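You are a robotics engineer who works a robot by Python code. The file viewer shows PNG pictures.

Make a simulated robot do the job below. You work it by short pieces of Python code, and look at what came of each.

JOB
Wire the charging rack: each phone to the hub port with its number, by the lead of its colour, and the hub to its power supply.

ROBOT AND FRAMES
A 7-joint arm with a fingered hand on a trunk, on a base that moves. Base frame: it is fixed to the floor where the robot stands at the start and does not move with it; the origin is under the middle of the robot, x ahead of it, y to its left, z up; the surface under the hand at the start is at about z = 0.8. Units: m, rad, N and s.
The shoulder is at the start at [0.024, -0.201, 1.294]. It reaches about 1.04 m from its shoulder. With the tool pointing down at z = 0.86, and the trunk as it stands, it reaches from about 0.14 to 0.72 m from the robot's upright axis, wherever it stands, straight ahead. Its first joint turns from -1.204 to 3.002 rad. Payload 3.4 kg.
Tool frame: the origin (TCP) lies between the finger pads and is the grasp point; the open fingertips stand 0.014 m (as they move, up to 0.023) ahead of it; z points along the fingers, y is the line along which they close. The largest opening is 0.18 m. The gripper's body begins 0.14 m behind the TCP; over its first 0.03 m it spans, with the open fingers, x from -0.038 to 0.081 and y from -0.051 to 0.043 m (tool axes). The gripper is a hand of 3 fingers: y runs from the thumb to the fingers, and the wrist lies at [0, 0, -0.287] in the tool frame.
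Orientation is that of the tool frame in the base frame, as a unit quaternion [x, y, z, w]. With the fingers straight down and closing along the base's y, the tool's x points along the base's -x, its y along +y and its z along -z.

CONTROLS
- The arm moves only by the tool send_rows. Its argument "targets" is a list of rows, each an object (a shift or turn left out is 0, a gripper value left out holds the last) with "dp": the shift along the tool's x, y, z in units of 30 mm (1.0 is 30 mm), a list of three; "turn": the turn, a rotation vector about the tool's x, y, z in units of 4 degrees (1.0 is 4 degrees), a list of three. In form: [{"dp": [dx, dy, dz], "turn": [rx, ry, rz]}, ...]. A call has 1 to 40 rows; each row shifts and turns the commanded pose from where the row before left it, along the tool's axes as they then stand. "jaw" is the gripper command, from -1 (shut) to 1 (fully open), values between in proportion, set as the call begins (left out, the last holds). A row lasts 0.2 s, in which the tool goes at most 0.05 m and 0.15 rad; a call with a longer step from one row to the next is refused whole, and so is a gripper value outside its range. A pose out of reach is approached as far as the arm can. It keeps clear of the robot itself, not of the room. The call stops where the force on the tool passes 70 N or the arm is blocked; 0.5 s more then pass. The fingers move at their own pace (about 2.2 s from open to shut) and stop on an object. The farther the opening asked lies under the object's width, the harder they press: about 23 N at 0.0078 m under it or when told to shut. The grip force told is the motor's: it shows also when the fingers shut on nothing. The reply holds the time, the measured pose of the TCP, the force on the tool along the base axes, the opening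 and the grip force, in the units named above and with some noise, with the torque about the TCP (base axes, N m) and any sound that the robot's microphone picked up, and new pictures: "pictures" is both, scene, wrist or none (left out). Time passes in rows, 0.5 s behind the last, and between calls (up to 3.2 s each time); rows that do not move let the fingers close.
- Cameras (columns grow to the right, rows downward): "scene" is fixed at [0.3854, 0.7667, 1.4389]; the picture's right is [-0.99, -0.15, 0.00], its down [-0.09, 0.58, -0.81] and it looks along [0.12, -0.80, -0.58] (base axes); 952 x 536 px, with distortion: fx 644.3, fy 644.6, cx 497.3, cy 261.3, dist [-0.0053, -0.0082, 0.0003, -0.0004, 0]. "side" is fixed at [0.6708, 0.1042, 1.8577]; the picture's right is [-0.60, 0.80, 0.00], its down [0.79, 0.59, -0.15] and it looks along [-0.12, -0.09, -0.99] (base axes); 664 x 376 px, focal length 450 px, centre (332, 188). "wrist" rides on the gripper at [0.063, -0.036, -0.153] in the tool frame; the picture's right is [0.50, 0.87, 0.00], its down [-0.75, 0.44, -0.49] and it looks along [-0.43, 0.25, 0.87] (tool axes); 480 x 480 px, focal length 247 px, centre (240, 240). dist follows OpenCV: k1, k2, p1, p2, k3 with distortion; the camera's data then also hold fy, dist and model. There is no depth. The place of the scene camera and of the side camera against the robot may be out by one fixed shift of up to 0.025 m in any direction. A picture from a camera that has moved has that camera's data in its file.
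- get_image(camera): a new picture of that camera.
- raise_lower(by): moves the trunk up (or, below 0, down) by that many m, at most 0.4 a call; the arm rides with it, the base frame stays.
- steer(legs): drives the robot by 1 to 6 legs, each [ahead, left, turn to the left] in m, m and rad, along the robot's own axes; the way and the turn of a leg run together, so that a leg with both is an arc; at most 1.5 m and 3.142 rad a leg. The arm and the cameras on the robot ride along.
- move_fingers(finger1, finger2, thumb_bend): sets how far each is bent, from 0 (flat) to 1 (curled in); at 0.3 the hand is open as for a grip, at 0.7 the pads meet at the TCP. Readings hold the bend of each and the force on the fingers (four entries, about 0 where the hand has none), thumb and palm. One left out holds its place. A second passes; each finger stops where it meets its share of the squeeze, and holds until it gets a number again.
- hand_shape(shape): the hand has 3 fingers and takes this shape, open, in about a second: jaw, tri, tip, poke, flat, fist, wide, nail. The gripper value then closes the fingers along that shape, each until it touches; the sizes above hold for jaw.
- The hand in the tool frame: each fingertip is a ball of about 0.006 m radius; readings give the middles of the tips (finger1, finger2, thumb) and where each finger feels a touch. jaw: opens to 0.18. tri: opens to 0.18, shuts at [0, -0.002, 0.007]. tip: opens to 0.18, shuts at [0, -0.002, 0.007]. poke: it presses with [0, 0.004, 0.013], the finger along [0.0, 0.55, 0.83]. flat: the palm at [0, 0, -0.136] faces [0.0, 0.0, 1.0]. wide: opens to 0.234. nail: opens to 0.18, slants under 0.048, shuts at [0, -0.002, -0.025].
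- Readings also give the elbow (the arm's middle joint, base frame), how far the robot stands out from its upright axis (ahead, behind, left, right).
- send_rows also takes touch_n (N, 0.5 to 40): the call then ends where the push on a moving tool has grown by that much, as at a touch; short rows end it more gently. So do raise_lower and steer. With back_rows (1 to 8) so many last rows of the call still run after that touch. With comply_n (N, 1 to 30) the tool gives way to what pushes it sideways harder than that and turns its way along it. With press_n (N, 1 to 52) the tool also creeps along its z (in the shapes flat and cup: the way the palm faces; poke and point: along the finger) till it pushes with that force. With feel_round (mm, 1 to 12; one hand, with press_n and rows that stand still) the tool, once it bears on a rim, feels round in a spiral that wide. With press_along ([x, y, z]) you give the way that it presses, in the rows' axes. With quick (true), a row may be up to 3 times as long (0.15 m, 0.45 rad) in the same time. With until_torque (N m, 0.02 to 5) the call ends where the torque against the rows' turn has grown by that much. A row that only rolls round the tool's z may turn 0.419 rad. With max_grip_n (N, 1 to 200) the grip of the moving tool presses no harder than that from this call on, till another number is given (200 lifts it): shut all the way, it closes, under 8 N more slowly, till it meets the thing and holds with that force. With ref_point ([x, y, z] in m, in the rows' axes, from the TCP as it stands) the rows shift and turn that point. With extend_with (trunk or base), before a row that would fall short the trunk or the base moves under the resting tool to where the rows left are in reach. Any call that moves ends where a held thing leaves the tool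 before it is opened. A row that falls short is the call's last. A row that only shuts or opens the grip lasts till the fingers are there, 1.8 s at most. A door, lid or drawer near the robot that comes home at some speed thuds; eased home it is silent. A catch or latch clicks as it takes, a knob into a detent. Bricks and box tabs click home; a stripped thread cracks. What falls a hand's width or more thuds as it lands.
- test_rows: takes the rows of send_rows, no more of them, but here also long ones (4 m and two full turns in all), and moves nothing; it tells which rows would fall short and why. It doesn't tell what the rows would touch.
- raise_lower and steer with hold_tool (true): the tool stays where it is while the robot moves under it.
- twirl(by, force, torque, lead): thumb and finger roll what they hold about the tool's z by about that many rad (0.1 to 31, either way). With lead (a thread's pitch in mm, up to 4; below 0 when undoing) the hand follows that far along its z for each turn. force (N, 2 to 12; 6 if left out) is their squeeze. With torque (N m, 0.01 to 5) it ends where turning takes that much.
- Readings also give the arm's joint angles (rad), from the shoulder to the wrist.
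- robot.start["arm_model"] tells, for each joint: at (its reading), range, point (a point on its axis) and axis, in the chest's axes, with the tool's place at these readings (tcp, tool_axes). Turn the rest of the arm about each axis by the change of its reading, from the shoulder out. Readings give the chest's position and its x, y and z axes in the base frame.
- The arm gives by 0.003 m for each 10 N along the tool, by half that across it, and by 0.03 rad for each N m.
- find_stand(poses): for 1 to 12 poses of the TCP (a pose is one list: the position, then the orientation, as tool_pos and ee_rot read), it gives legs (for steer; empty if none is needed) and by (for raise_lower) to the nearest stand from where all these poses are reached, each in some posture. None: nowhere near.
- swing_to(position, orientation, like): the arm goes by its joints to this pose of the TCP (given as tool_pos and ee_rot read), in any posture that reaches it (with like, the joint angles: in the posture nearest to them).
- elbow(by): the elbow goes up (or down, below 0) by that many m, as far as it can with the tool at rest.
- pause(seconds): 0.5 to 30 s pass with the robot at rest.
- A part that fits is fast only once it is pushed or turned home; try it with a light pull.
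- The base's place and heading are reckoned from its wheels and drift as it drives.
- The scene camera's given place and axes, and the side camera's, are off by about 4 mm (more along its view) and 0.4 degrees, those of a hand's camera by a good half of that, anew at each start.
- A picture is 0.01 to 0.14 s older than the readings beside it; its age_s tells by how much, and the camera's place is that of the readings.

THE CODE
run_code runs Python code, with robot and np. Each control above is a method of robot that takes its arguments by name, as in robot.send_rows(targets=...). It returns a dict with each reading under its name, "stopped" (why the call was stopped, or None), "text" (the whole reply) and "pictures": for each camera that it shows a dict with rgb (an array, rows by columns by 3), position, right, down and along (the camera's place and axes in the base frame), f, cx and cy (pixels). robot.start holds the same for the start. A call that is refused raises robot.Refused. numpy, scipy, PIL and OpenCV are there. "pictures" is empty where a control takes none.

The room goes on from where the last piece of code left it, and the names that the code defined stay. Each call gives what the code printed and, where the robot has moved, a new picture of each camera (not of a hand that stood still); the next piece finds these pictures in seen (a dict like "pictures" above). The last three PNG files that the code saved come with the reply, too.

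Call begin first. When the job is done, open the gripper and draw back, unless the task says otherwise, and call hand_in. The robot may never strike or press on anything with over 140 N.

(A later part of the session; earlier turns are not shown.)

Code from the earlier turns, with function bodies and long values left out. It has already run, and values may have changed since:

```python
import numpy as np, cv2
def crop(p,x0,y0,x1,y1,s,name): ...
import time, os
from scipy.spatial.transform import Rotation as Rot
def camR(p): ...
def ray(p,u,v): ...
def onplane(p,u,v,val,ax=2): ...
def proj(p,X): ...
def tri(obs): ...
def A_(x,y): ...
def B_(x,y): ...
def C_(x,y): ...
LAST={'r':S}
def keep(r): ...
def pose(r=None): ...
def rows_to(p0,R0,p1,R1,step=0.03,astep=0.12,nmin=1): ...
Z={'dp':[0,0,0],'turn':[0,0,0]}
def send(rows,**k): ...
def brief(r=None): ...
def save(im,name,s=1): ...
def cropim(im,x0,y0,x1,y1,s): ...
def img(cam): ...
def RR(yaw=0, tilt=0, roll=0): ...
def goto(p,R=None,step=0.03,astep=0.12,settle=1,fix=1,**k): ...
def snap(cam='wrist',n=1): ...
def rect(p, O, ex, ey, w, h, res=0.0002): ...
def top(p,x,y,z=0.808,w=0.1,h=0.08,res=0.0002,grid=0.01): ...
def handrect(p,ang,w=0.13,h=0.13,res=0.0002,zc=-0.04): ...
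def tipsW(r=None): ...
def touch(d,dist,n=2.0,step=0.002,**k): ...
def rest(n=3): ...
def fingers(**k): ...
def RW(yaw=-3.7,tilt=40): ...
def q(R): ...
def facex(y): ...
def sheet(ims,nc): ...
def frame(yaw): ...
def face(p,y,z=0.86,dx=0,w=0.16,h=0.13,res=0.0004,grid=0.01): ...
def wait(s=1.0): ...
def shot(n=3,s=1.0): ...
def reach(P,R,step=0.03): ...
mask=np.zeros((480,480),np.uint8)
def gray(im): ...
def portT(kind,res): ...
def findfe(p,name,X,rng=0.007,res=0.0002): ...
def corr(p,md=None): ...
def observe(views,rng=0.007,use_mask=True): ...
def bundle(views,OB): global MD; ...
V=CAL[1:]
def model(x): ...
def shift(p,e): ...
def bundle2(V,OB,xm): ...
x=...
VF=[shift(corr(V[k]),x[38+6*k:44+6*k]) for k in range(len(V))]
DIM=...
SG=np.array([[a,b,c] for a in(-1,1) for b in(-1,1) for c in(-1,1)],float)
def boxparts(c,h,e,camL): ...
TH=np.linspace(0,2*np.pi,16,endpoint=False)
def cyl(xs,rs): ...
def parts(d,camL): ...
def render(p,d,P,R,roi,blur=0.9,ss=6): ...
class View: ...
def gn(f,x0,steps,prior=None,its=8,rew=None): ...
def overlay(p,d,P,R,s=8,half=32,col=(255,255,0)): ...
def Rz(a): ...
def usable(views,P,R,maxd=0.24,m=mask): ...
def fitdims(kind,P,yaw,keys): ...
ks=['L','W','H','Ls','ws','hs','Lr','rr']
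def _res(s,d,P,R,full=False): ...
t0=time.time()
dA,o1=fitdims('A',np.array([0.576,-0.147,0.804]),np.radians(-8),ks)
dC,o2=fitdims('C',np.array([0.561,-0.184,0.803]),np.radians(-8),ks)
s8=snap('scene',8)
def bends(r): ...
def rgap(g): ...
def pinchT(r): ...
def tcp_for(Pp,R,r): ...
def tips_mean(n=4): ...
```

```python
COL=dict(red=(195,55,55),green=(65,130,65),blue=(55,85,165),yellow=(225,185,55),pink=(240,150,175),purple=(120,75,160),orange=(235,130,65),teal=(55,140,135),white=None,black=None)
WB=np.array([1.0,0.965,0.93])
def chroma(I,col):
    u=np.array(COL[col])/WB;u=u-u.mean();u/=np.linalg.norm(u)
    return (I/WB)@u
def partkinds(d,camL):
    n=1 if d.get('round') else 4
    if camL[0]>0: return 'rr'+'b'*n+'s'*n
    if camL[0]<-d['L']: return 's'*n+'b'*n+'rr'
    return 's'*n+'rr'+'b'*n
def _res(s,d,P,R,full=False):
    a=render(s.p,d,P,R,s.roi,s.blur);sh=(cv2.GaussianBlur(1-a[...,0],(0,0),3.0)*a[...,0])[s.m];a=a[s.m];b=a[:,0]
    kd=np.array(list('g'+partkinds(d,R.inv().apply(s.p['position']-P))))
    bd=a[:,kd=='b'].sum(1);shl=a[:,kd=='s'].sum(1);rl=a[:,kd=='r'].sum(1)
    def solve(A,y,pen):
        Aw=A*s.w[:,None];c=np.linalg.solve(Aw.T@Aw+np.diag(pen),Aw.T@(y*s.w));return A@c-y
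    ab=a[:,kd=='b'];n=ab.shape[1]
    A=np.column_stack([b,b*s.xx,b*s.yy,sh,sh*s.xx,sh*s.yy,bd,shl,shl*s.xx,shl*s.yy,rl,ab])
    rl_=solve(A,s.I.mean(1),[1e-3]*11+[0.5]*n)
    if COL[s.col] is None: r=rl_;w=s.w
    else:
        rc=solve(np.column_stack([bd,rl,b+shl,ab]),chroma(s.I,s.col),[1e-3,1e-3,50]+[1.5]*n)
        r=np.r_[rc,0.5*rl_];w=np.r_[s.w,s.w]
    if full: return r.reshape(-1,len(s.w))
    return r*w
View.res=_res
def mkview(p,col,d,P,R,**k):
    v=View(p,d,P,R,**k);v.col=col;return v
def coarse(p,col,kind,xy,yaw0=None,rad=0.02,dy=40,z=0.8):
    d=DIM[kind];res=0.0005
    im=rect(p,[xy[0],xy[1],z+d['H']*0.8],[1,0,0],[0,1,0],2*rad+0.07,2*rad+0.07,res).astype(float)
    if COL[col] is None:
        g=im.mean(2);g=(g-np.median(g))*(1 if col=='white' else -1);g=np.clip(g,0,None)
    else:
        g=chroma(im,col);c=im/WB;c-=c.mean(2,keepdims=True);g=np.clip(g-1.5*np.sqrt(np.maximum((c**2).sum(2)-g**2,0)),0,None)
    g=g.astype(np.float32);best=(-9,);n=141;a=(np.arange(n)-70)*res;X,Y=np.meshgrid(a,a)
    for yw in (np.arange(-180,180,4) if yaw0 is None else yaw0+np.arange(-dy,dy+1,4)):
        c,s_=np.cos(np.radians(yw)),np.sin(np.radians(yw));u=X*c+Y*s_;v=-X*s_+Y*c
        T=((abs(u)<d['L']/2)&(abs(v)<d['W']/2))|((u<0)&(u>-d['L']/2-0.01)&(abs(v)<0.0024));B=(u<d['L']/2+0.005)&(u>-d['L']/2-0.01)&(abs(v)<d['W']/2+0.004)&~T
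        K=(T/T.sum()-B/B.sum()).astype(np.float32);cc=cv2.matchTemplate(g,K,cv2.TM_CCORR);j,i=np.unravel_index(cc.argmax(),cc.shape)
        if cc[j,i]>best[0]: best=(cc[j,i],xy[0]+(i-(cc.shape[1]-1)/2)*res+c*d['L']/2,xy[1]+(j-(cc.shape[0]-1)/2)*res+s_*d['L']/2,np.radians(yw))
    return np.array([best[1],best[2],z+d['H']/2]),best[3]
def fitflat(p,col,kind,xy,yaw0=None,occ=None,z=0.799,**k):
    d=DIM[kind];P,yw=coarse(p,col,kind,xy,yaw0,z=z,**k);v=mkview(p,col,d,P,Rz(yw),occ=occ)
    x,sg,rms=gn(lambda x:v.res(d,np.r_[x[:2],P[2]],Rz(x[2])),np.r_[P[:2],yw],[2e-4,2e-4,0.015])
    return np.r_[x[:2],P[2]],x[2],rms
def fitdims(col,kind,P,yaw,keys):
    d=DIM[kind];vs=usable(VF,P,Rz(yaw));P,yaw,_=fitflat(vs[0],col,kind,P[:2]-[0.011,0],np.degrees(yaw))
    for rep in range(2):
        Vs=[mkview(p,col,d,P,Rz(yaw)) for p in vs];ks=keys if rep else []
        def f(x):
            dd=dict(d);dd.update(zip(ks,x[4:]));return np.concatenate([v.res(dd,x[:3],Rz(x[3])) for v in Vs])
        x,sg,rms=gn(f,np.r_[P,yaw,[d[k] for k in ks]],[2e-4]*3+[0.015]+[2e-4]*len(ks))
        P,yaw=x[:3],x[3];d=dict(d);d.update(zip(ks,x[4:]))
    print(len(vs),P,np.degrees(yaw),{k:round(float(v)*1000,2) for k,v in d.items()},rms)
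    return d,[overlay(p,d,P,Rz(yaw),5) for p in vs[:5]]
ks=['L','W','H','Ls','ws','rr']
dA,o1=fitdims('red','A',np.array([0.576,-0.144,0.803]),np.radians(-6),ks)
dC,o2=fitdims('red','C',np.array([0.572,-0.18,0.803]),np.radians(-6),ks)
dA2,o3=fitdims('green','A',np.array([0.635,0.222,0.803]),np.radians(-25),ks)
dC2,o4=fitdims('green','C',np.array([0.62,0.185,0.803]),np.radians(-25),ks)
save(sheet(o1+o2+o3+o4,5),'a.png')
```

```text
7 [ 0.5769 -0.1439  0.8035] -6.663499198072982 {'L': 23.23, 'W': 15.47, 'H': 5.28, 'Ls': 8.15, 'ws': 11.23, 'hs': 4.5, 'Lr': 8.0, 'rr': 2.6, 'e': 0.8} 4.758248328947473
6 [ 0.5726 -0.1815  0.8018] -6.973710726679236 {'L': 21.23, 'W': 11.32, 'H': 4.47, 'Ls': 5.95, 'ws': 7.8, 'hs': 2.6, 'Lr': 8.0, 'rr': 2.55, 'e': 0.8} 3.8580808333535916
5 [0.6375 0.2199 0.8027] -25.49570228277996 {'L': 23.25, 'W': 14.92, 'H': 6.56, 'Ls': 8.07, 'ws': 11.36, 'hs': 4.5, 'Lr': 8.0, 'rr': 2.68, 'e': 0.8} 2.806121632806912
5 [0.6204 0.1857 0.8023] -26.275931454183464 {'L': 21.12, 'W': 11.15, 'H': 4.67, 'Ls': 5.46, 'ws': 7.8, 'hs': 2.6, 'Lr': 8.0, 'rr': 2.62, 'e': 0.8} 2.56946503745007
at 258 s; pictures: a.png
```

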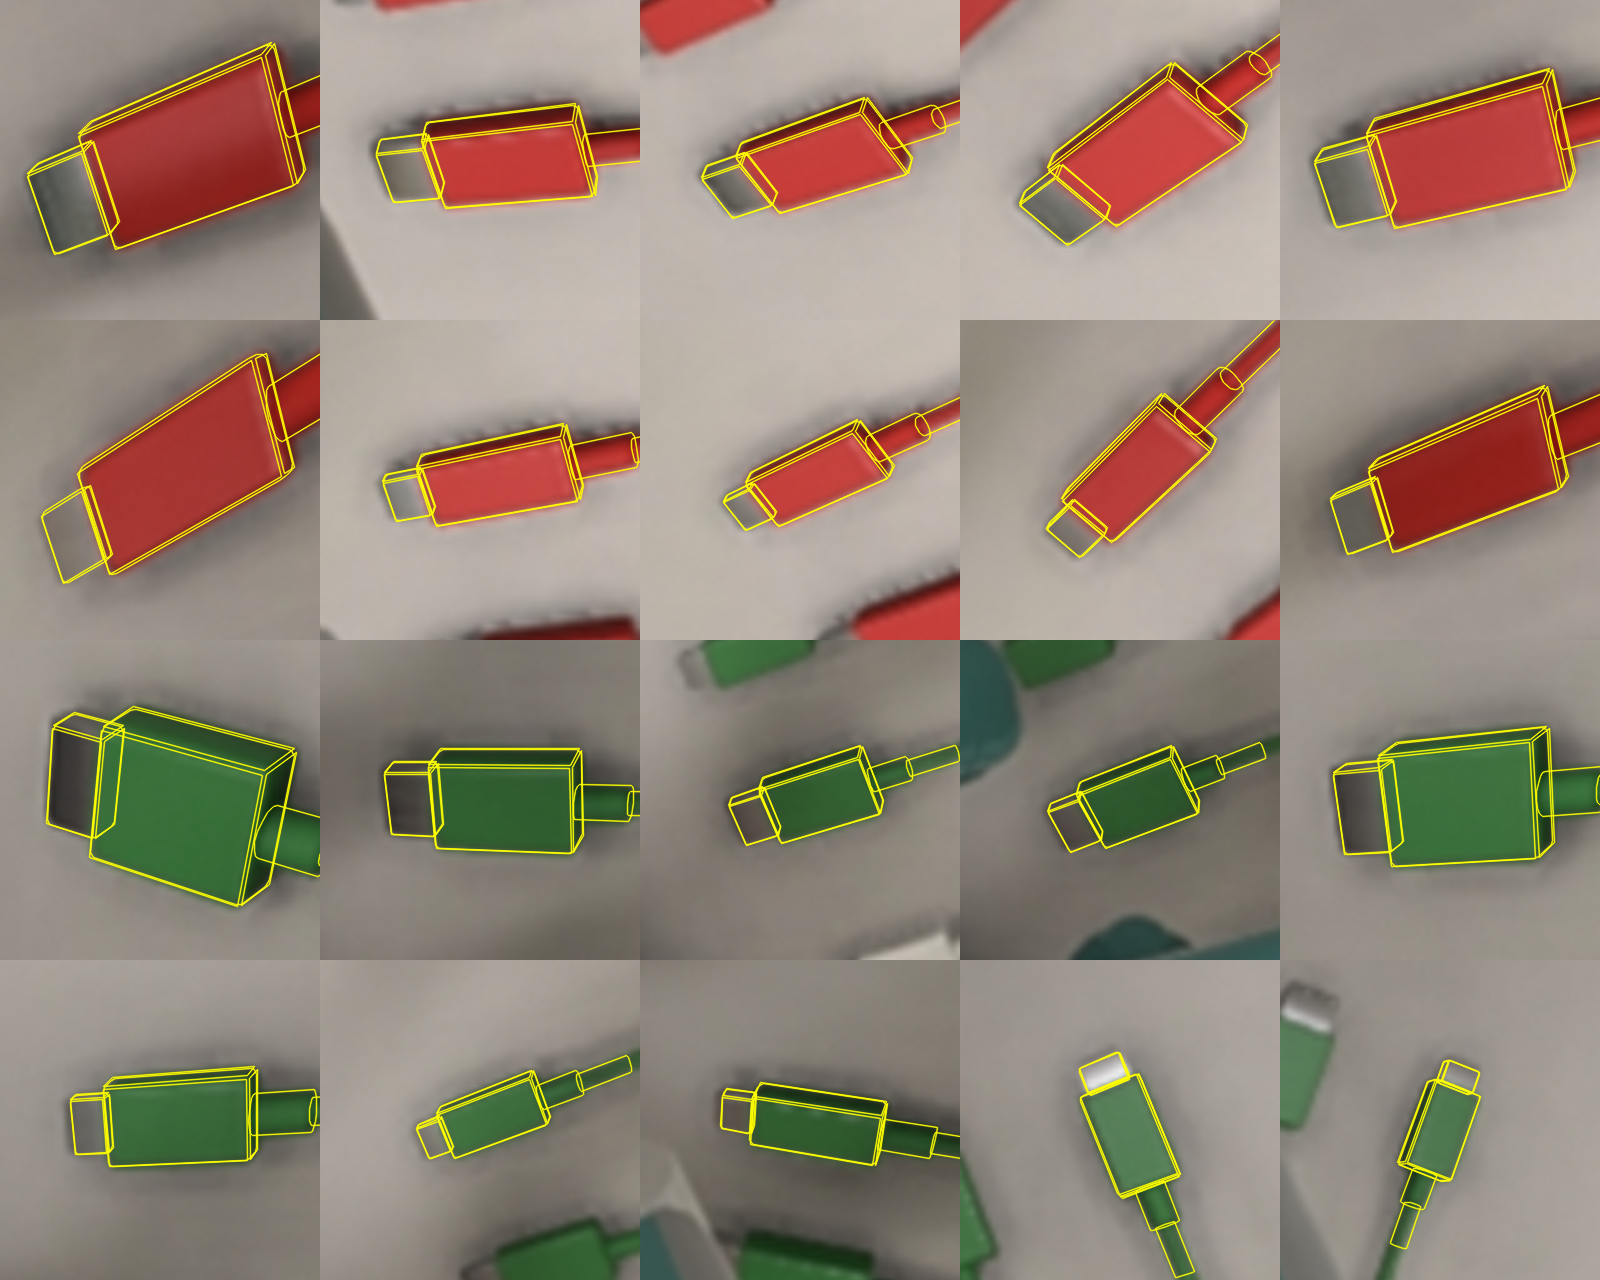

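```python
DIM['A'].update(L=0.0232,W=0.0152,H=0.007,Ls=0.0085,ws=0.0116,hs=0.0045,rr=0.0026,e=0.001)
DIM['C'].update(L=0.0212,W=0.0112,H=0.0055,Ls=0.0062,ws=0.008,hs=0.0026,rr=0.0026,e=0.001)
def fine(p,R,tol=0.0003,atol=0.003,n=4,**k):
    r=goto(p,R,fix=0,**k)
    for i in range(n):
        if r['stopped']: break
        r=wait(0.5);p0,R0=pose()
        if np.linalg.norm(p0-p)<tol and (R0.inv()*R).magnitude()<atol: break
        r=send(rows_to(p0,R0,p,R),**{a:b for a,b in k.items() if a=='touch_n'})
    return r
def setgap(g):
    for i in range(2): r=fingers(**bends(rgap(g)))
    return r
col,kind,tilt,dgrip='green','A',25,0.014
Pp,yw=np.array([0.6375,0.2199,0.803]),np.radians(-25.5)
d=DIM[kind];R=RW(np.degrees(yw),tilt);r0=rgap(d['W'])
G=Pp+Rz(yw).apply([-dgrip,0,0]);G[2]=0.8075
goto(pose()[0]+[0,0,0.03],None,fix=0);setgap(d['W']+0.010)
print(reach(tcp_for(G,R,r0),R))
goto(tcp_for(G+[0,0,0.05],R,r0),R,fix=0)
fine(tcp_for(G+[0,0,0.025],R,r0),R);brief()
p=corr(shot());P1,y1,rms=fitflat(p,col,kind,Pp[:2]-[0.01,0],np.degrees(yw),occ=mask);print(P1,np.degrees(y1),rms)
save(np.hstack([cropim(p['rgb'],150,140,330,320,4),cv2.resize(overlay(p,d,P1,Rz(y1)),(720,720))]),'a.png')
```

```text
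(True, 'every row is in reach')
t 267.1 p [0.6157, 0.2322, 0.8353] q [-0.04, 0.976, -0.099, 0.192] F [-0.5, -0.4, -1.6] M [0.04, 0.01, -0.04] w 0.0706 g 0.1
[0.6369 0.2201 0.8025] -25.848721105548126 3.52747731955196
at 268 s; pictures: scene, wrist, side, a.png
```

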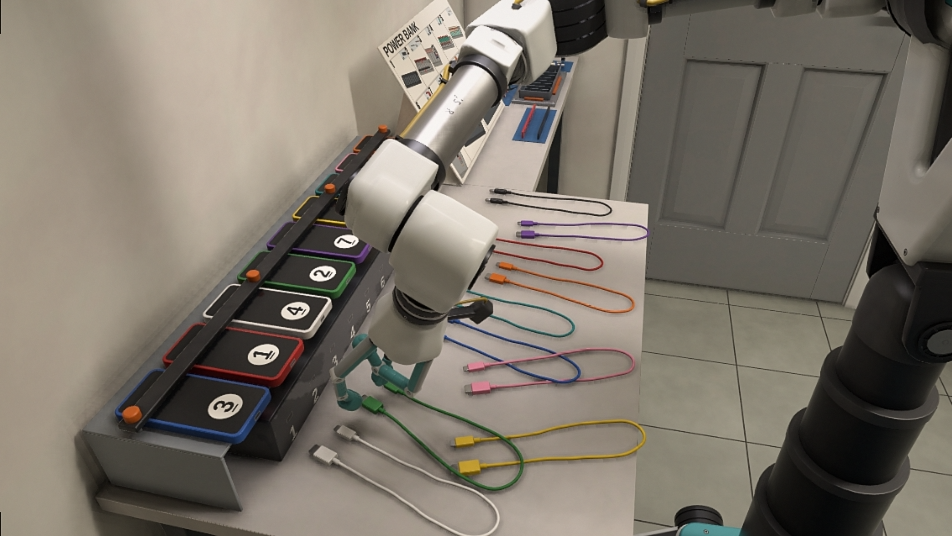

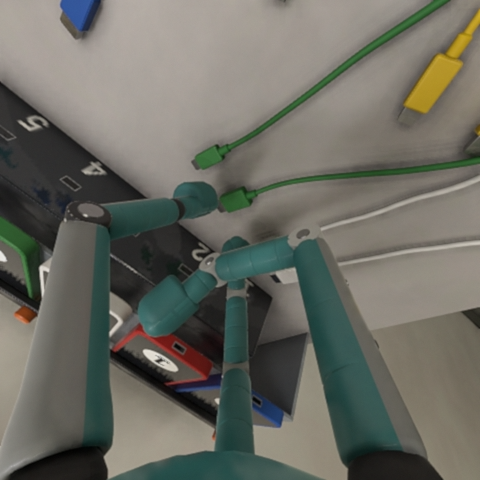

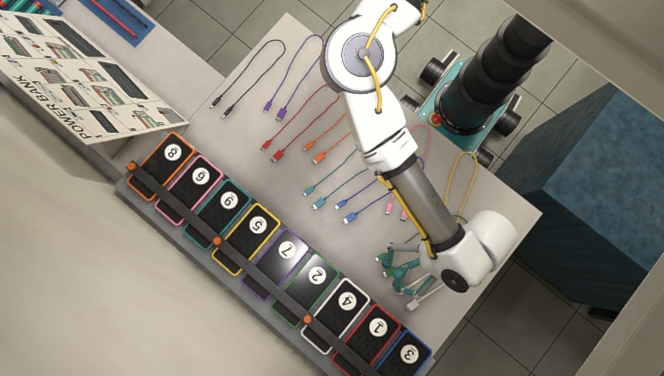

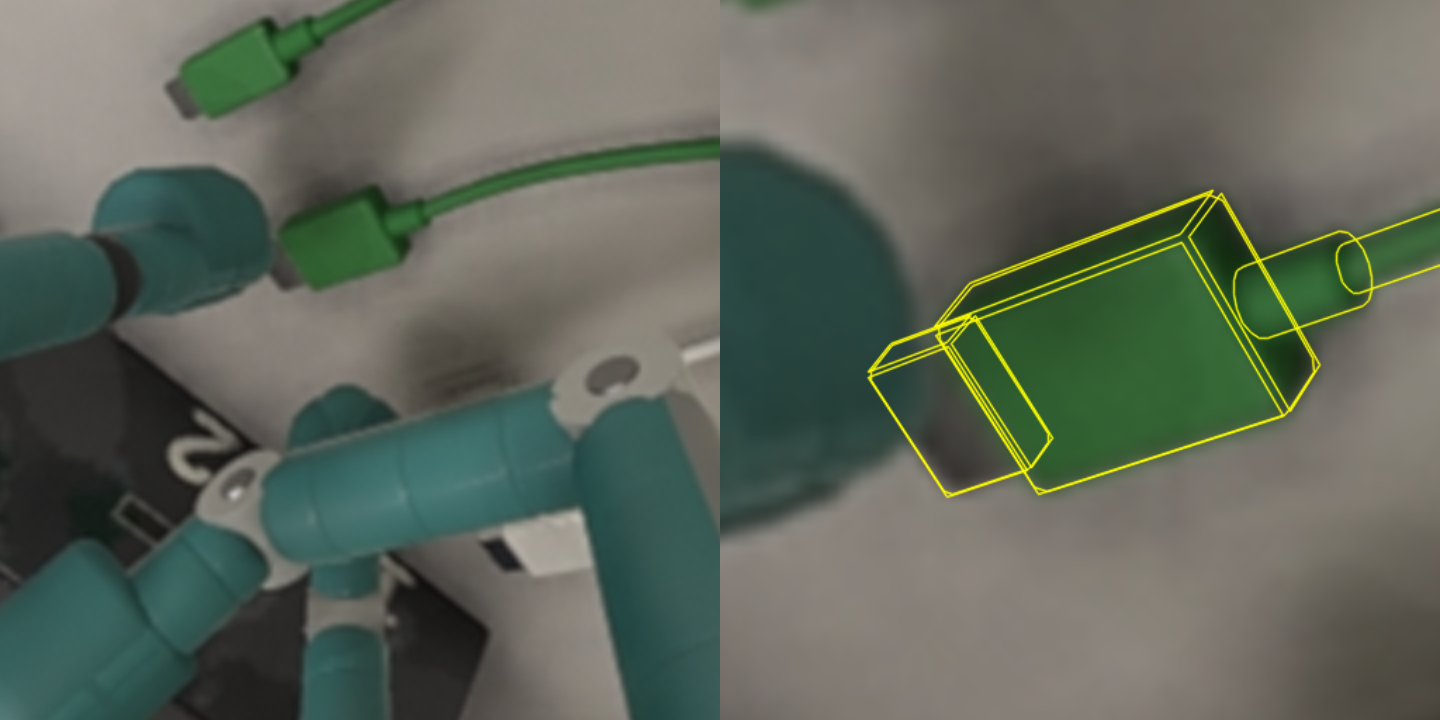

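```python
G=(P1+Pp)/2+Rz(yw).apply([-dgrip,0,0]);G[2]=0.8075
fine(tcp_for(G+[0,0,0.005],R,r0),R,touch_n=3,step=0.006);brief()
r=touch([0,0,-1],0.010,n=2.5,step=0.001,max_grip_n=200);print(r['stopped'],r.get('touch'),tipsW())
P,_=pose();send(rows_to(P,R,P+[0,0,0.0012],R)+[Z]);print(tipsW())
pb=corr(shot())
r=fingers(**bends(rgap(d['W']+0.002)));print(r['fingertips'],r['finger forces'],r['force'],r.get('touch'))
r=fingers(finger2=0.7,thumb_bend=0.7);print(r['text'])
r=wait(1);print(r['fingertips'],r['finger forces'],r['mean force'],r.get('touch'));print(tipsW())
pa=corr(shot())
save(np.hstack([cropim(p['rgb'],170,160,290,280,6) for p in(pb,pa)]),'a.png')
```

```text
t 274.3 p [0.6157, 0.2305, 0.816] q [-0.036, 0.976, -0.103, 0.189] F [-0.4, 0.5, -0.1] M [-0.03, -0.03, 0.03] w 0.0706 g 0.0
stopped in row 10: the force on the tool changed by as much as was asked; the commanded pose now lies on the row's line, as far along as the tool got [None, [-0.0172, 0.014, 0.015], None] [[0.627  0.227  0.8916]
 [0.6383 0.2428 0.8076]
 [0.6207 0.2065 0.8082]]
[[0.6274 0.2265 0.8913]
 [0.6373 0.2433 0.8072]
 [0.6208 0.2073 0.8077]]
[[-0.0386, -0.0221, -0.0698], [-0.0157, 0.0096, 0.0077], [-0.0005, -0.0181, 0.0071]] [0.0, 0.0, 0.0, 0.1, 0.1, 0.1] [0.0, -0.4, -1.1] None
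t: 280.7
tool_pos: [0.6155, 0.2304, 0.8151]
ee_rot: [-0.034, 0.975, -0.103, 0.192]
force: [-2.2, -2.5, 7.6]
mean force: [-0.84, -1.04, 4.76]
moment: [0.08, -0.11, -0.05]
grip_width: 0.0722
grasp_force: 14.4
shape: fingers
bend: [1.0, 0.63, 0.7]
finger forces: [0.0, 18.2, 0.0, 0.1, 11.8, 0.1]
fingertips: [[-0.0386, -0.0221, -0.0698], [-0.0164, 0.0123, 0.0114], [-0.0008, -0.0049, 0.0079]]
touch: [-, [-0.0142, 0.0123, 0.0128], [-0.0034, -0.0025, 0.0092]]
joint angles: [1.398, 0.051, -1.843, 1.258, -2.117, 1.335, 2.875]
elbow: [0.4276, -0.0348, 1.2187]
trunk travel left (down, up): [-0.405, 0.138]
robot x, y, heading: [0.0227, 0.1575, 0.001]
stands out: [0.628, 0.272, 0.252, 0.272]
chest position: [0.033, 0.1544, 1.2971]
chest axes: [[0.9999, 0.0004, -0.0157], [-0.0004, 1.0, 0.0022], [0.0157, -0.0022, 0.9999]]
[[-0.0386, -0.0221, -0.0698], [-0.0171, 0.0114, 0.0111], [-0.0008, -0.0049, 0.0079]] [0.0, 18.4, 0.0, 0.1, 11.8, 0.0] [-1.95, -1.88, 6.9] [None, [-0.0133, 0.0124, 0.0143], [-0.0026, -0.0018, 0.0086]]
[[0.6252 0.2262 0.8971]
 [0.6353 0.2415 0.8088]
 [0.6195 0.2244 0.8092]]
at 283 s; pictures: scene, wrist, side, a.png
```

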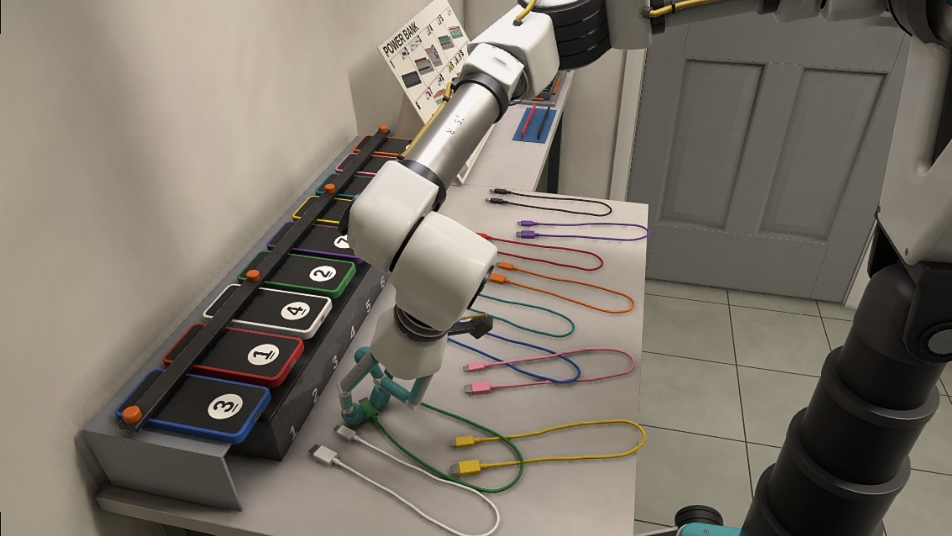

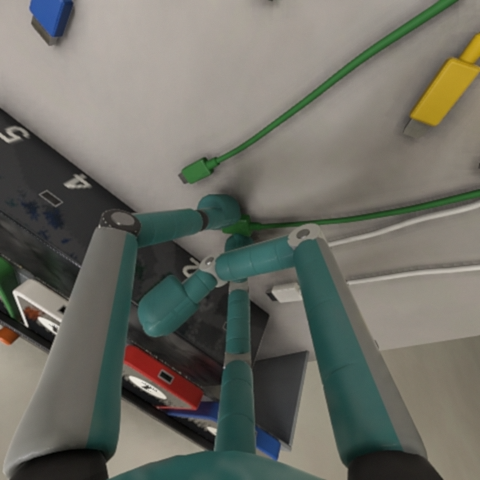

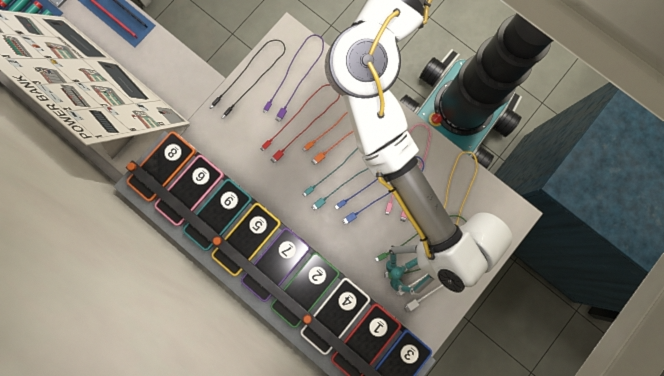

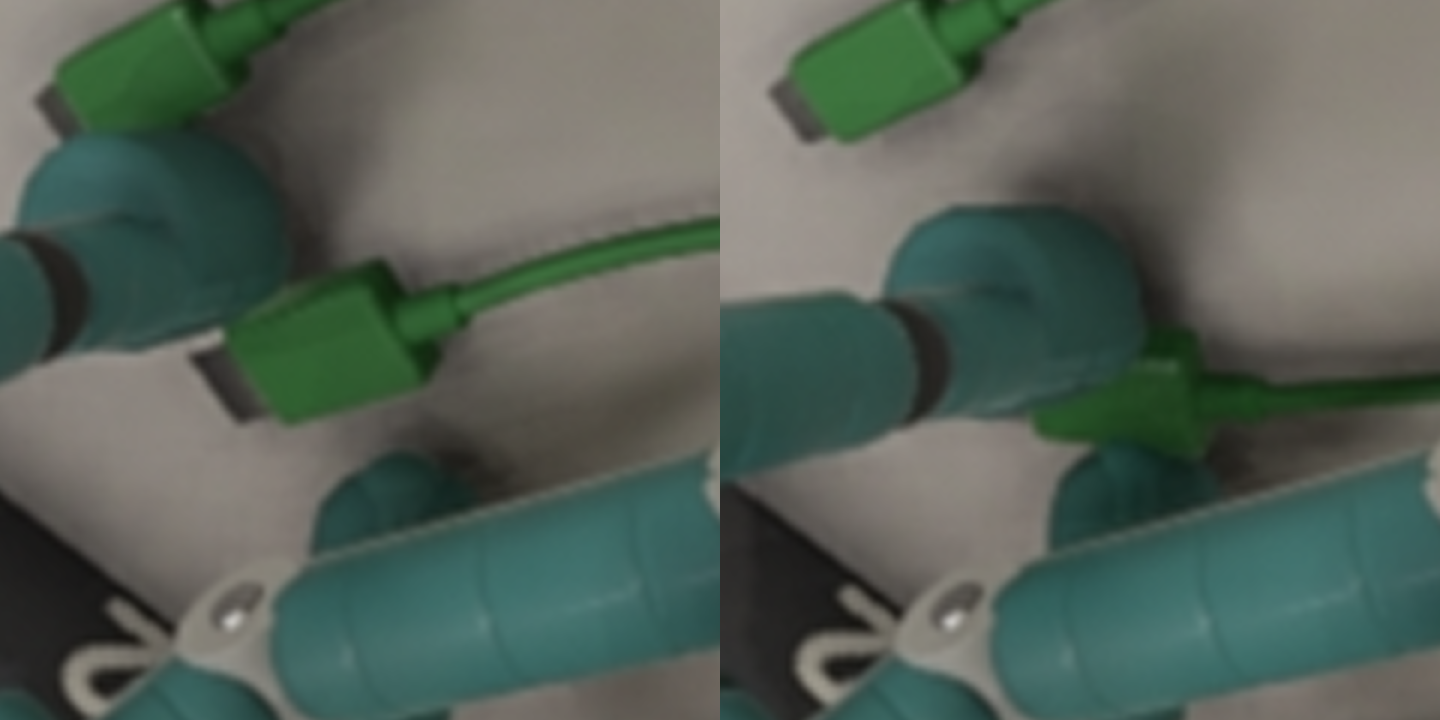

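```python
fingers(**bends(rgap(d['W']+0.002)));r=setgap(d['W']+0.010);print(r['fingertips'],r['finger forces'],r['tool_pos'])
P,_=pose();goto(P+[0,0,0.03],R,fix=0,step=0.008)
p=corr(shot());P1,y1,rms=fitflat(p,col,kind,Pp[:2]-[0.01,0],np.degrees(yw),occ=mask);print(P1,np.degrees(y1),rms)
save(np.hstack([cropim(p['rgb'],150,140,330,320,4),cv2.resize(overlay(p,d,P1,Rz(y1)),(720,720))]),'a.png')
# how finely can the bends be set?
for b in list(np.arange(0.64,0.70,0.006))+[0.68,0.67,0.66]:
    r=fingers(finger2=b,thumb_bend=b-0.005);T=tips_mean(2);print(round(b,3),r['bend'],np.hypot(T[1:,0],T[1:,1]),T[1:,2])
setgap(d['W']+0.010)
```

```text
[[-0.0386, -0.0221, -0.0698], [-0.0195, 0.0114, 0.0076], [0.0002, -0.0228, 0.0076]] [0.0, 0.0, 0.0, 0.0, 0.0, 0.0] [0.6159, 0.2311, 0.8113]
[0.6373 0.223  0.8025] -31.6719222000786 3.3583622272937816
0.64 [1.0, 0.64, 0.63] [0.0197 0.0228] [0.0066 0.0076]
0.646 [1.0, 0.64, 0.63] [0.0197 0.0204] [0.0066 0.0068]
0.652 [1.0, 0.65, 0.63] [0.0173 0.0204] [0.0073 0.0068]
0.658 [1.0, 0.65, 0.65] [0.0173 0.0171] [0.0073 0.0073]
0.664 [1.0, 0.66, 0.65] [0.0163 0.0171] [0.0072 0.0073]
0.67 [1.0, 0.67, 0.66] [0.0137 0.0152] [0.0068 0.0066]
0.676 [1.0, 0.67, 0.66] [0.0137 0.013 ] [0.0068 0.0076]
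0.682 [1.0, 0.68, 0.66] [0.0121 0.013 ] [0.0063 0.0076]
0.688 [1.0, 0.68, 0.68] [0.0121 0.0117] [0.0063 0.0071]
0.694 [1.0, 0.69, 0.68] [0.0098 0.0117] [0.0066 0.0071]
0.68 [1.0, 0.68, 0.67] [0.0108 0.0135] [0.0073 0.0065]
0.67 [1.0, 0.67, 0.66] [0.0124 0.0152] [0.0067 0.007 ]
0.66 [1.0, 0.66, 0.65] [0.0144 0.0183] [0.0069 0.0074]
at 314 s; pictures: scene, wrist, side, a.png
```

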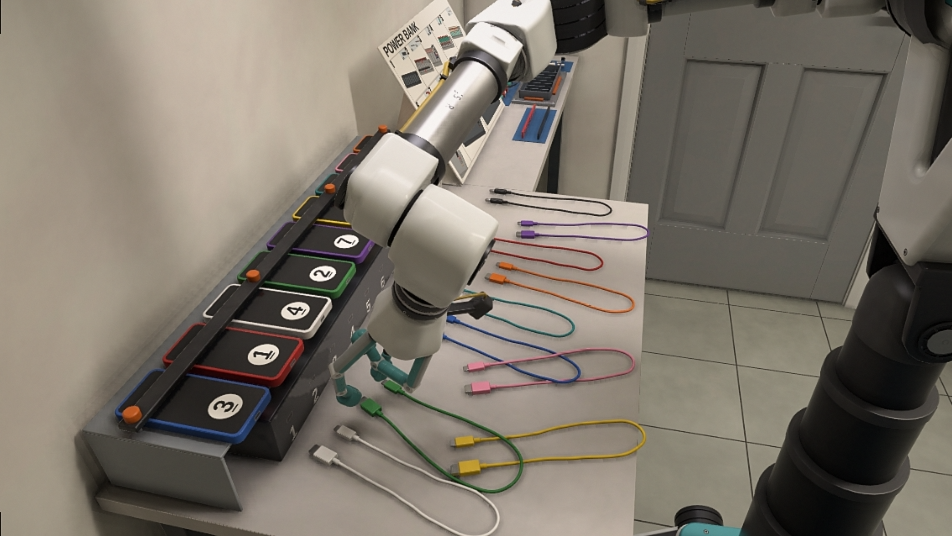

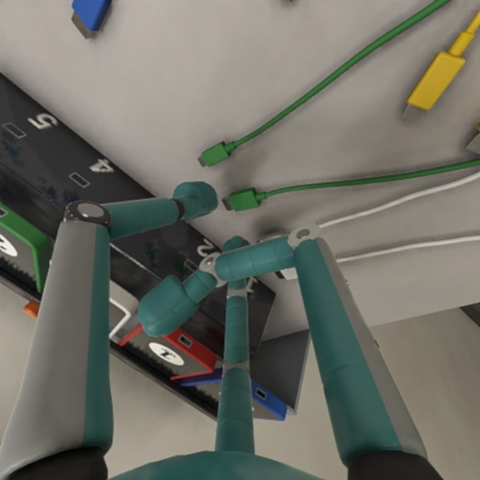

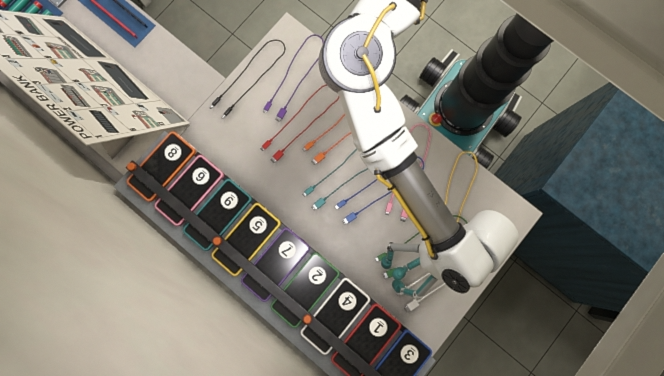

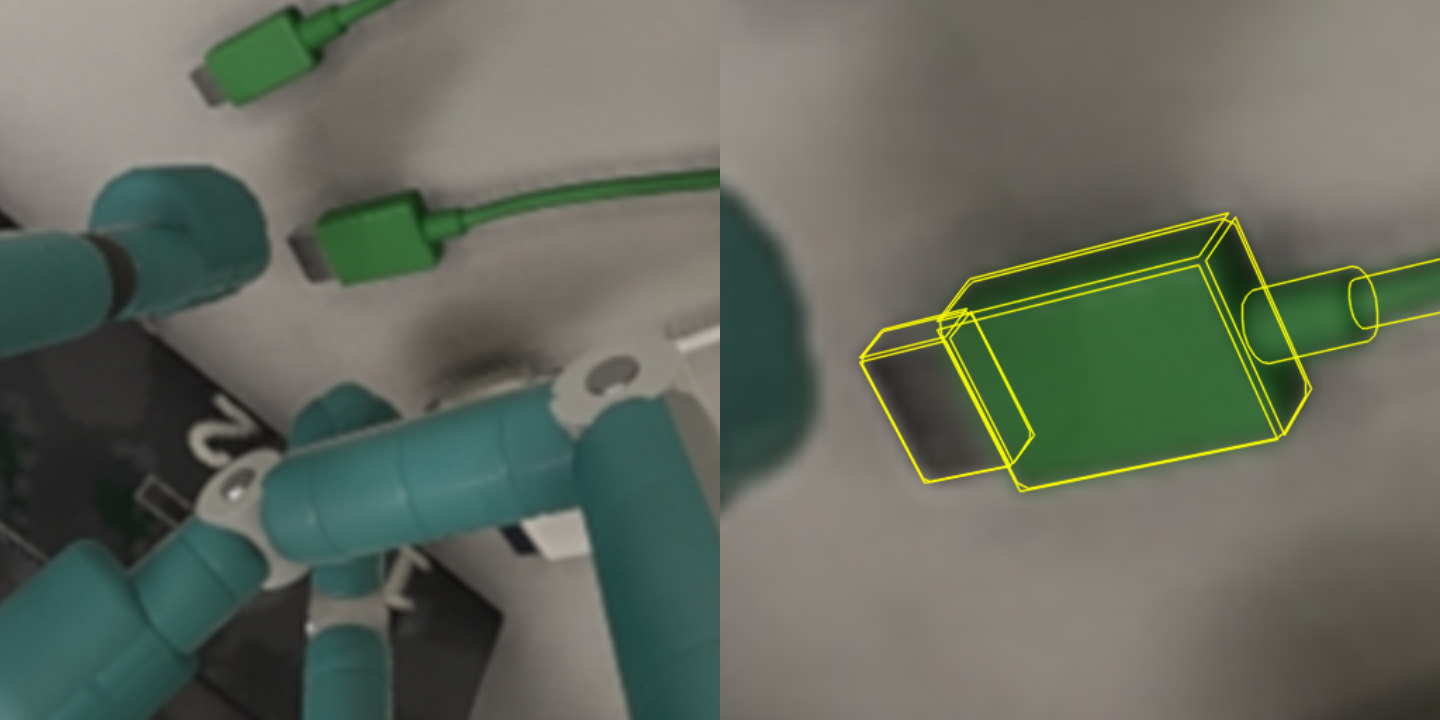

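```python
def fstate(r=None):
    r=r or LAST['r'];T=np.array(r['fingertips']);ff=r['finger forces']
    print('bend',r['bend'][1:],'r',np.hypot(T[1:,0],T[1:,1]).round(4),'z',T[1:,2],'gap %.1f'%(1000*np.linalg.norm(T[1]-T[2])-12),'f',ff[1],ff[4],'F',r.get('mean force',r['force']),'tcpz',r['tool_pos'][2])
yw=y1;R=RW(np.degrees(yw),tilt);G=P1+Rz(yw).apply([-dgrip,0,0]);G[2]=0.8075
goto(tcp_for(G+[0,0,0.02],R,r0),R,fix=0,step=0.01)
fine(tcp_for(G+[0,0,0.004],R,r0),R,touch_n=3,step=0.006)
fingers(finger2=0.645,thumb_bend=0.642);fstate()
r=touch([0,0,-1],0.010,n=2.5,step=0.001);print(r['stopped'] is not None,tipsW()[1:,2]);zt=pose()[0][2]
P,_=pose();fine(np.r_[tcp_for(G,R,r0)[:2],zt+0.001],R);fstate()
for b in(0.657,0.669,0.681):
    fingers(finger2=b,thumb_bend=b-0.002);wait(0.5);fstate()
pa=corr(shot());save(cropim(pa['rgb'],170,160,290,280,6),'a.png')
```

```text
bend [0.64, 0.64] r [0.0195 0.0204] z [0.0069 0.0069] gap 22.4 f 0.0 0.1 F [0.18, -0.07, 0.13] tcpz 0.815
True [0.8078 0.8075]
bend [0.64, 0.64] r [0.0193 0.0204] z [0.0065 0.0069] gap 22.9 f 0.0 0.0 F [0.1, 0.1, 0.1] tcpz 0.8098
bend [0.65, 0.65] r [0.0175 0.0173] z [0.0069 0.0073] gap 18.0 f 0.8 0.0 F [0.04, -0.6, 0.34] tcpz 0.8101
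bend [0.66, 0.66] r [0.016  0.0162] z [0.008  0.0082] gap 15.2 f 1.4 0.4 F [-0.05, 0.23, 0.5] tcpz 0.8117
bend [0.69, 0.63] r [0.0098 0.0185] z [0.0067 0.0063] gap 15.0 f 7.0 1.0 F [1.75, 0.7, 5.92] tcpz 0.814
at 335 s; pictures: scene, wrist, side, a.png
```

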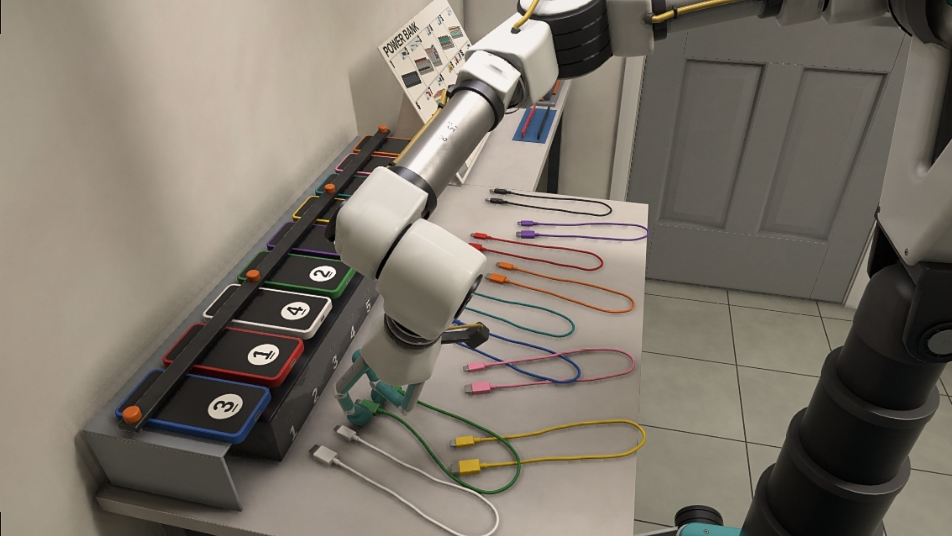

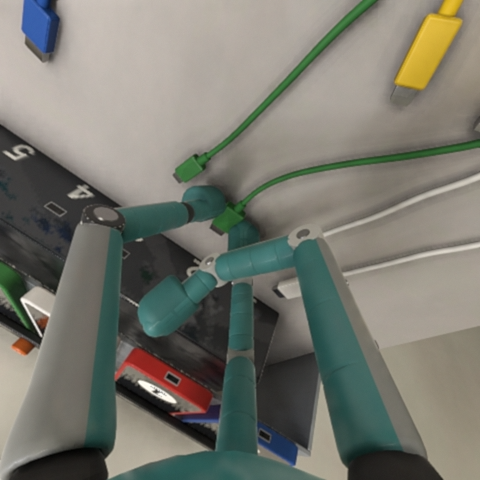

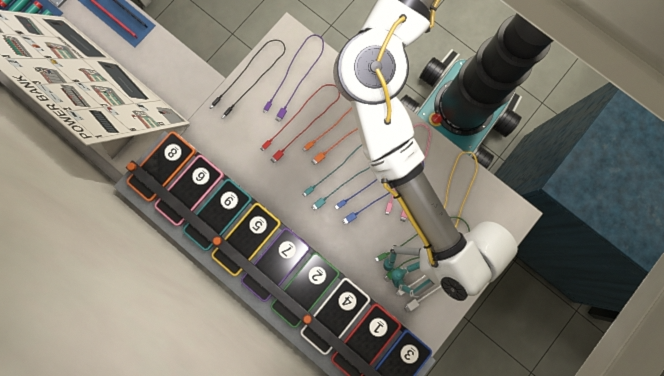

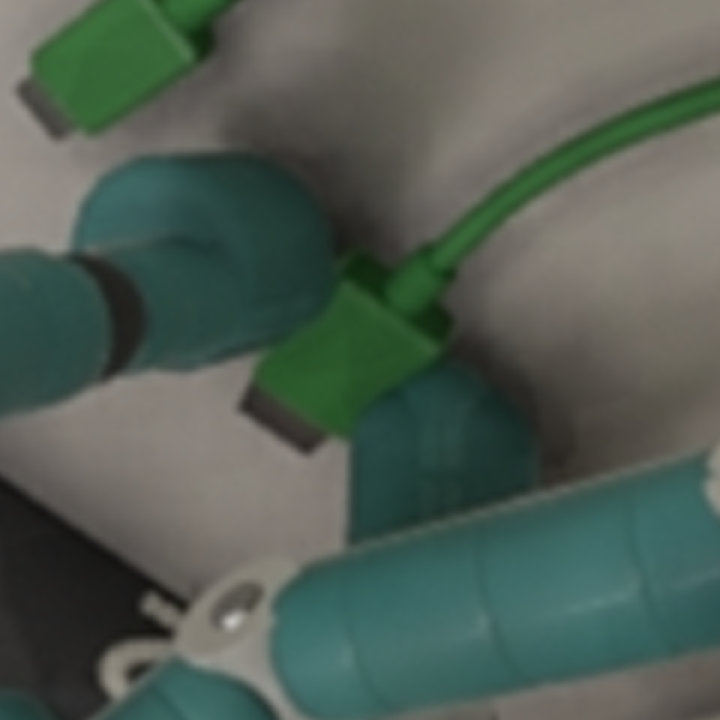

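```python
r=wait(0.5);print(r['text'])
P,_=pose()
for i in range(4):
    r=send(rows_to(P,R,P+[0,0,0.003],R)+[Z]*2);fstate();print('   ',r['fingertips'][1:],r.get('touch'))
pa=corr(shot());save(cropim(pa['rgb'],170,160,290,280,6),'a.png')
s8=snap('scene',4);save(cropim(s8['rgb'],320,360,420,450,8),'b.png')
```

```text
t: 335.5
tool_pos: [0.6199, 0.2344, 0.8133]
ee_rot: [0.015, 0.976, -0.111, 0.188]
force: [0.4, -1.2, 7.2]
mean force: [1.13, -0.82, 7.47]
moment: [0.03, -0.08, -0.02]
grip_width: 0.0715
grasp_force: 6.7
shape: fingers
bend: [1.0, 0.69, 0.67]
finger forces: [0.0, 10.5, 0.0, 0.0, 3.4, 0.0]
fingertips: [[-0.0386, -0.0221, -0.0698], [-0.0049, 0.0089, 0.0065], [0.0, -0.0152, 0.0078]]
touch: [-, [-0.0025, 0.0098, 0.0119], [-0.0008, -0.0106, 0.0078]]
joint angles: [1.381, 0.016, -1.82, 1.194, -2.115, 1.377, 2.934]
elbow: [0.4264, -0.022, 1.2134]
trunk travel left (down, up): [-0.405, 0.138]
robot x, y, heading: [0.0227, 0.1575, 0.001]
stands out: [0.626, 0.272, 0.252, 0.268]
chest position: [0.0312, 0.1558, 1.2981]
chest axes: [[0.9999, 0.0004, -0.0161], [-0.0003, 1.0, 0.0019], [0.0161, -0.0019, 0.9999]]
bend [0.68, 0.67] r [0.0128 0.0132] z [0.0073 0.0079] gap 13.5 f 5.7 2.6 F [1.08, -1.29, 4.3] tcpz 0.8154
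    [[-0.0053, 0.0117, 0.0073], [0.0, -0.0132, 0.0079]] [None, [-0.0032, 0.0107, 0.0123], [-0.0012, -0.0092, 0.0083]]
bend [0.68, 0.67] r [0.0139 0.0129] z [0.0079 0.0066] gap 14.6 f 1.5 1.6 F [-0.05, -0.08, 0.6] tcpz 0.8169
    [[-0.004, 0.0133, 0.0079], [0.0003, -0.0129, 0.0066]] [None, [-0.0028, 0.0071, 0.0088], [-0.0002, -0.0084, 0.0085]]
bend [0.7, 0.67] r [0.0135 0.0109] z [0.007  0.0075] gap 12.3 f 1.0 0.7 F [0.08, -0.03, 0.7] tcpz 0.8201
    [[-0.0016, 0.0134, 0.007], [-0.0006, -0.0109, 0.0075]] [None, [0.0007, 0.0097, 0.0116], [0.0001, -0.006, 0.0085]]
bend [0.7, 0.67] r [0.0135 0.0109] z [0.007  0.0075] gap 12.3 f 0.7 0.6 F [-0.27, -0.26, 0.0] tcpz 0.8229
    [[-0.0016, 0.0134, 0.007], [-0.0006, -0.0109, 0.0075]] [None, [-0.0023, 0.0101, 0.0135], [-0.0005, -0.0065, 0.0092]]
at 340 s; pictures: scene, wrist, side, a.png, b.png
```

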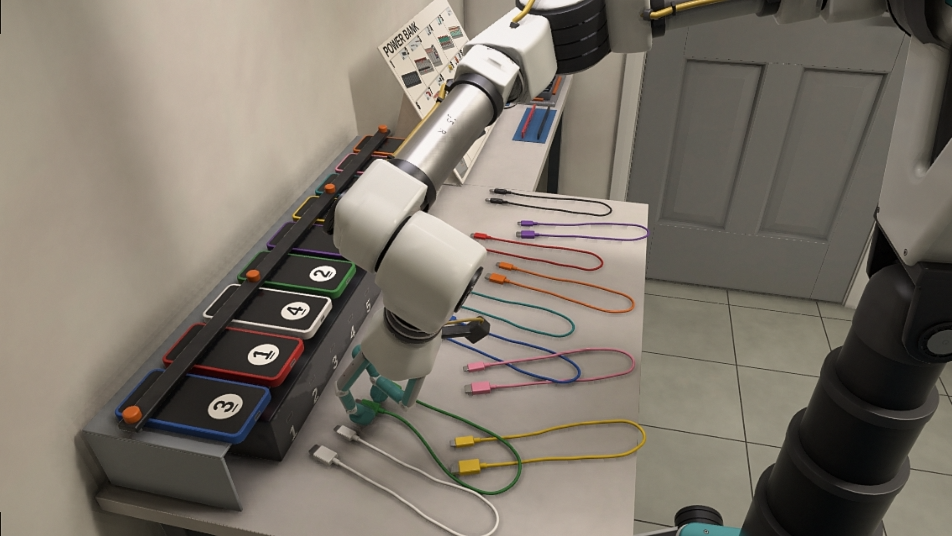

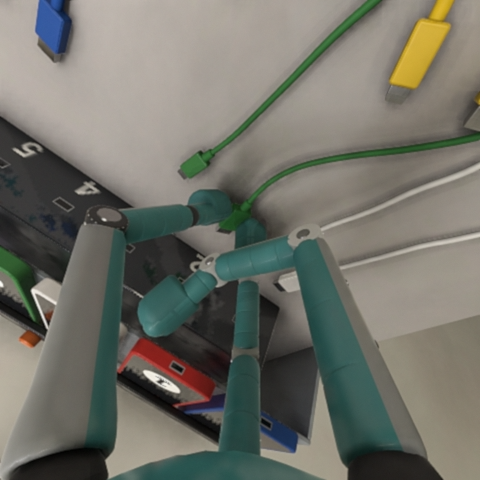

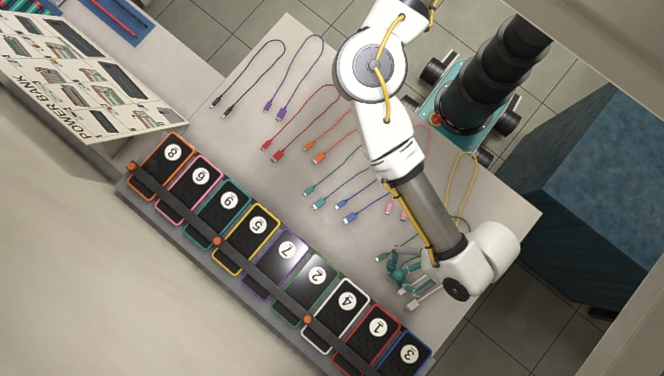

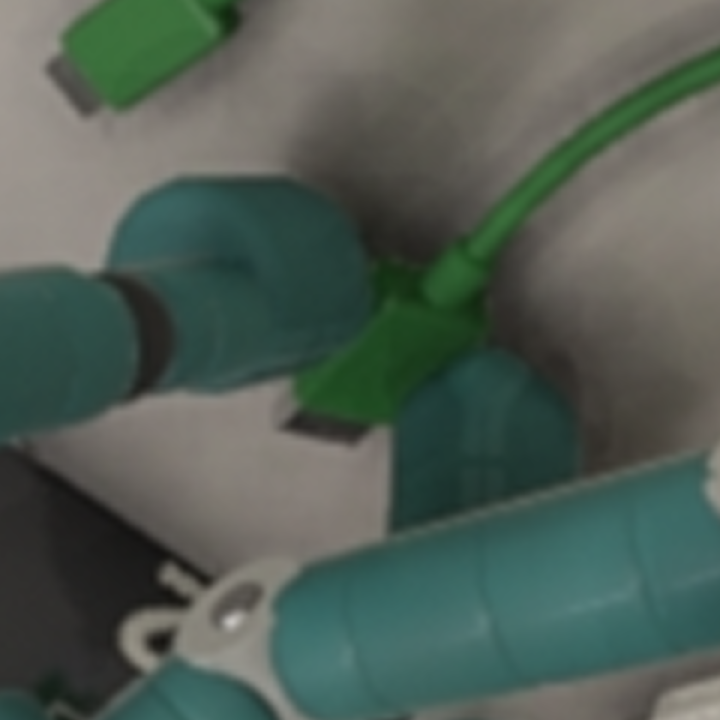

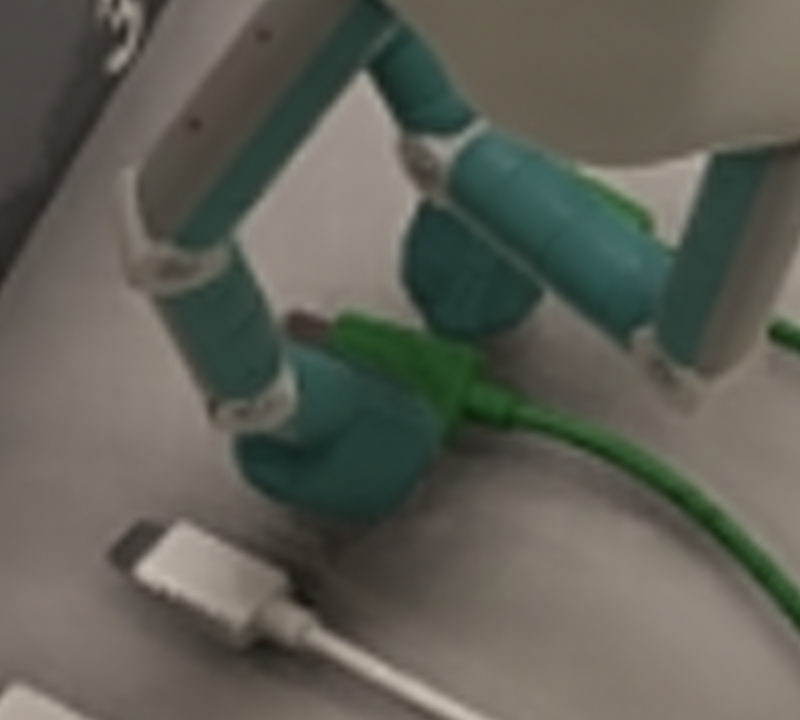

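```python
P,_=pose();send(rows_to(P,R,P-[0,0,0.007],R,0.002)+[Z]);fstate()
r=setgap(0.028);print(r['fingertips'])
P,_=pose();goto(P+[0,0,0.05],R,fix=0,step=0.01);print(LAST['r']['fingertips'])
def lateral_test(idx,R,label):
    # finger idx is lowest; press ~4 N and drag across the finger's plane
    T=np.array(LAST['r']['fingertips'][idx]);ang=[30,150,-90][idx];side=R.apply([-np.sin(np.radians(ang)),np.cos(np.radians(ang)),0]);side[2]=0;side/=np.linalg.norm(side)
    goto(np.array([0.60,0.12,0.85])-R.apply(T),R,fix=0);goto(np.array([0.60,0.12,0.817])-R.apply(T),R,fix=0)
    r=touch([0,0,-1],0.02,n=3);P,_=pose();send(rows_to(P,R,P-[0,0,0.0015],R)+[Z]*2)
    for i in range(6):
        r=wait(0.6);F=np.array(r['mean force']);T2=np.array(r['fingertips'][idx]);dT=R.apply(T2-T)
        print(label,'Fz %.1f Fside %.1f  tip side %.1f up %.1f mm'%(F[2],F@side,dT@side*1000,dT[2]*1000),r['finger forces'])
        if i<5: send(rows_to(P,R,P+side*0.003,R)+[Z])
    P,_=pose();goto(P+[0,0,0.05],R,fix=0);print(LAST['r']['fingertips'][idx],T)
Rb=RR(0,0,-30)
lateral_test(1,Rot.from_euler('x',-15,degrees=True)*Rb,'f2')
lateral_test(2,Rot.from_euler('x',15,degrees=True)*Rb,'th')
```

```text
bend [0.7, 0.67] r [0.0122 0.0122] z [0.0072 0.0072] gap 12.4 f 2.1 3.0 F [-2.5, -1.3, 4.6] tcpz 0.8188
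[[-0.0386, -0.0221, -0.0698], [-0.0216, 0.0125, 0.0068], [-0.0005, -0.0227, 0.0066]]
[[-0.0386, -0.0221, -0.0698], [-0.0216, 0.0125, 0.0068], [-0.0005, -0.0227, 0.0066]]
f2 Fz 3.0 Fside 0.1  tip side -1.7 up 1.4 mm [0.0, 5.6, 0.1, 0.0, 0.0, 0.1]
f2 Fz 4.8 Fside -0.6  tip side 7.6 up 0.9 mm [0.0, 2.5, 0.0, 0.1, 0.1, 0.0]
f2 Fz 2.7 Fside 0.3  tip side 0.5 up 1.2 mm [0.0, 3.3, 0.1, 0.0, 0.0, 0.0]
f2 Fz 3.4 Fside 0.4  tip side -9.4 up 0.3 mm [0.1, 5.4, 0.0, 0.0, 0.0, 0.0]
f2 Fz 4.1 Fside -0.9  tip side 7.6 up 1.7 mm [0.1, 2.8, 0.0, 0.0, 0.1, 0.0]
f2 Fz 2.5 Fside -0.0  tip side 0.5 up 0.4 mm [0.1, 3.2, 0.0, 0.1, 0.1, 0.0]
[-0.0211, 0.0126, 0.0074] [-0.0216  0.0125  0.0068]
th Fz 2.2 Fside 0.0  tip side 0.6 up 0.0 mm [0.0, 0.0, 0.0, 0.1, 2.9, 0.1]
th Fz 4.7 Fside 0.0  tip side 0.4 up -0.9 mm [0.0, 0.0, 0.1, 0.1, 2.3, 0.1]
th Fz 1.8 Fside -0.2  tip side 1.0 up 0.0 mm [0.0, 0.1, 0.0, 0.0, 5.5, 0.0]
th Fz 5.7 Fside 0.2  tip side 0.2 up -0.6 mm [0.1, 0.1, 0.0, 0.1, 2.2, 0.0]
th Fz 1.6 Fside 0.1  tip side 0.9 up 0.6 mm [0.0, 0.0, 0.0, 0.0, 3.6, 0.0]
th Fz 4.3 Fside 0.3  tip side 0.6 up -1.6 mm [0.0, 0.0, 0.0, 0.0, 5.0, 0.0]
[0.0003, -0.0216, 0.0068] [-0.0005 -0.0227  0.0066]
at 375 s; pictures: scene, wrist, side
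```

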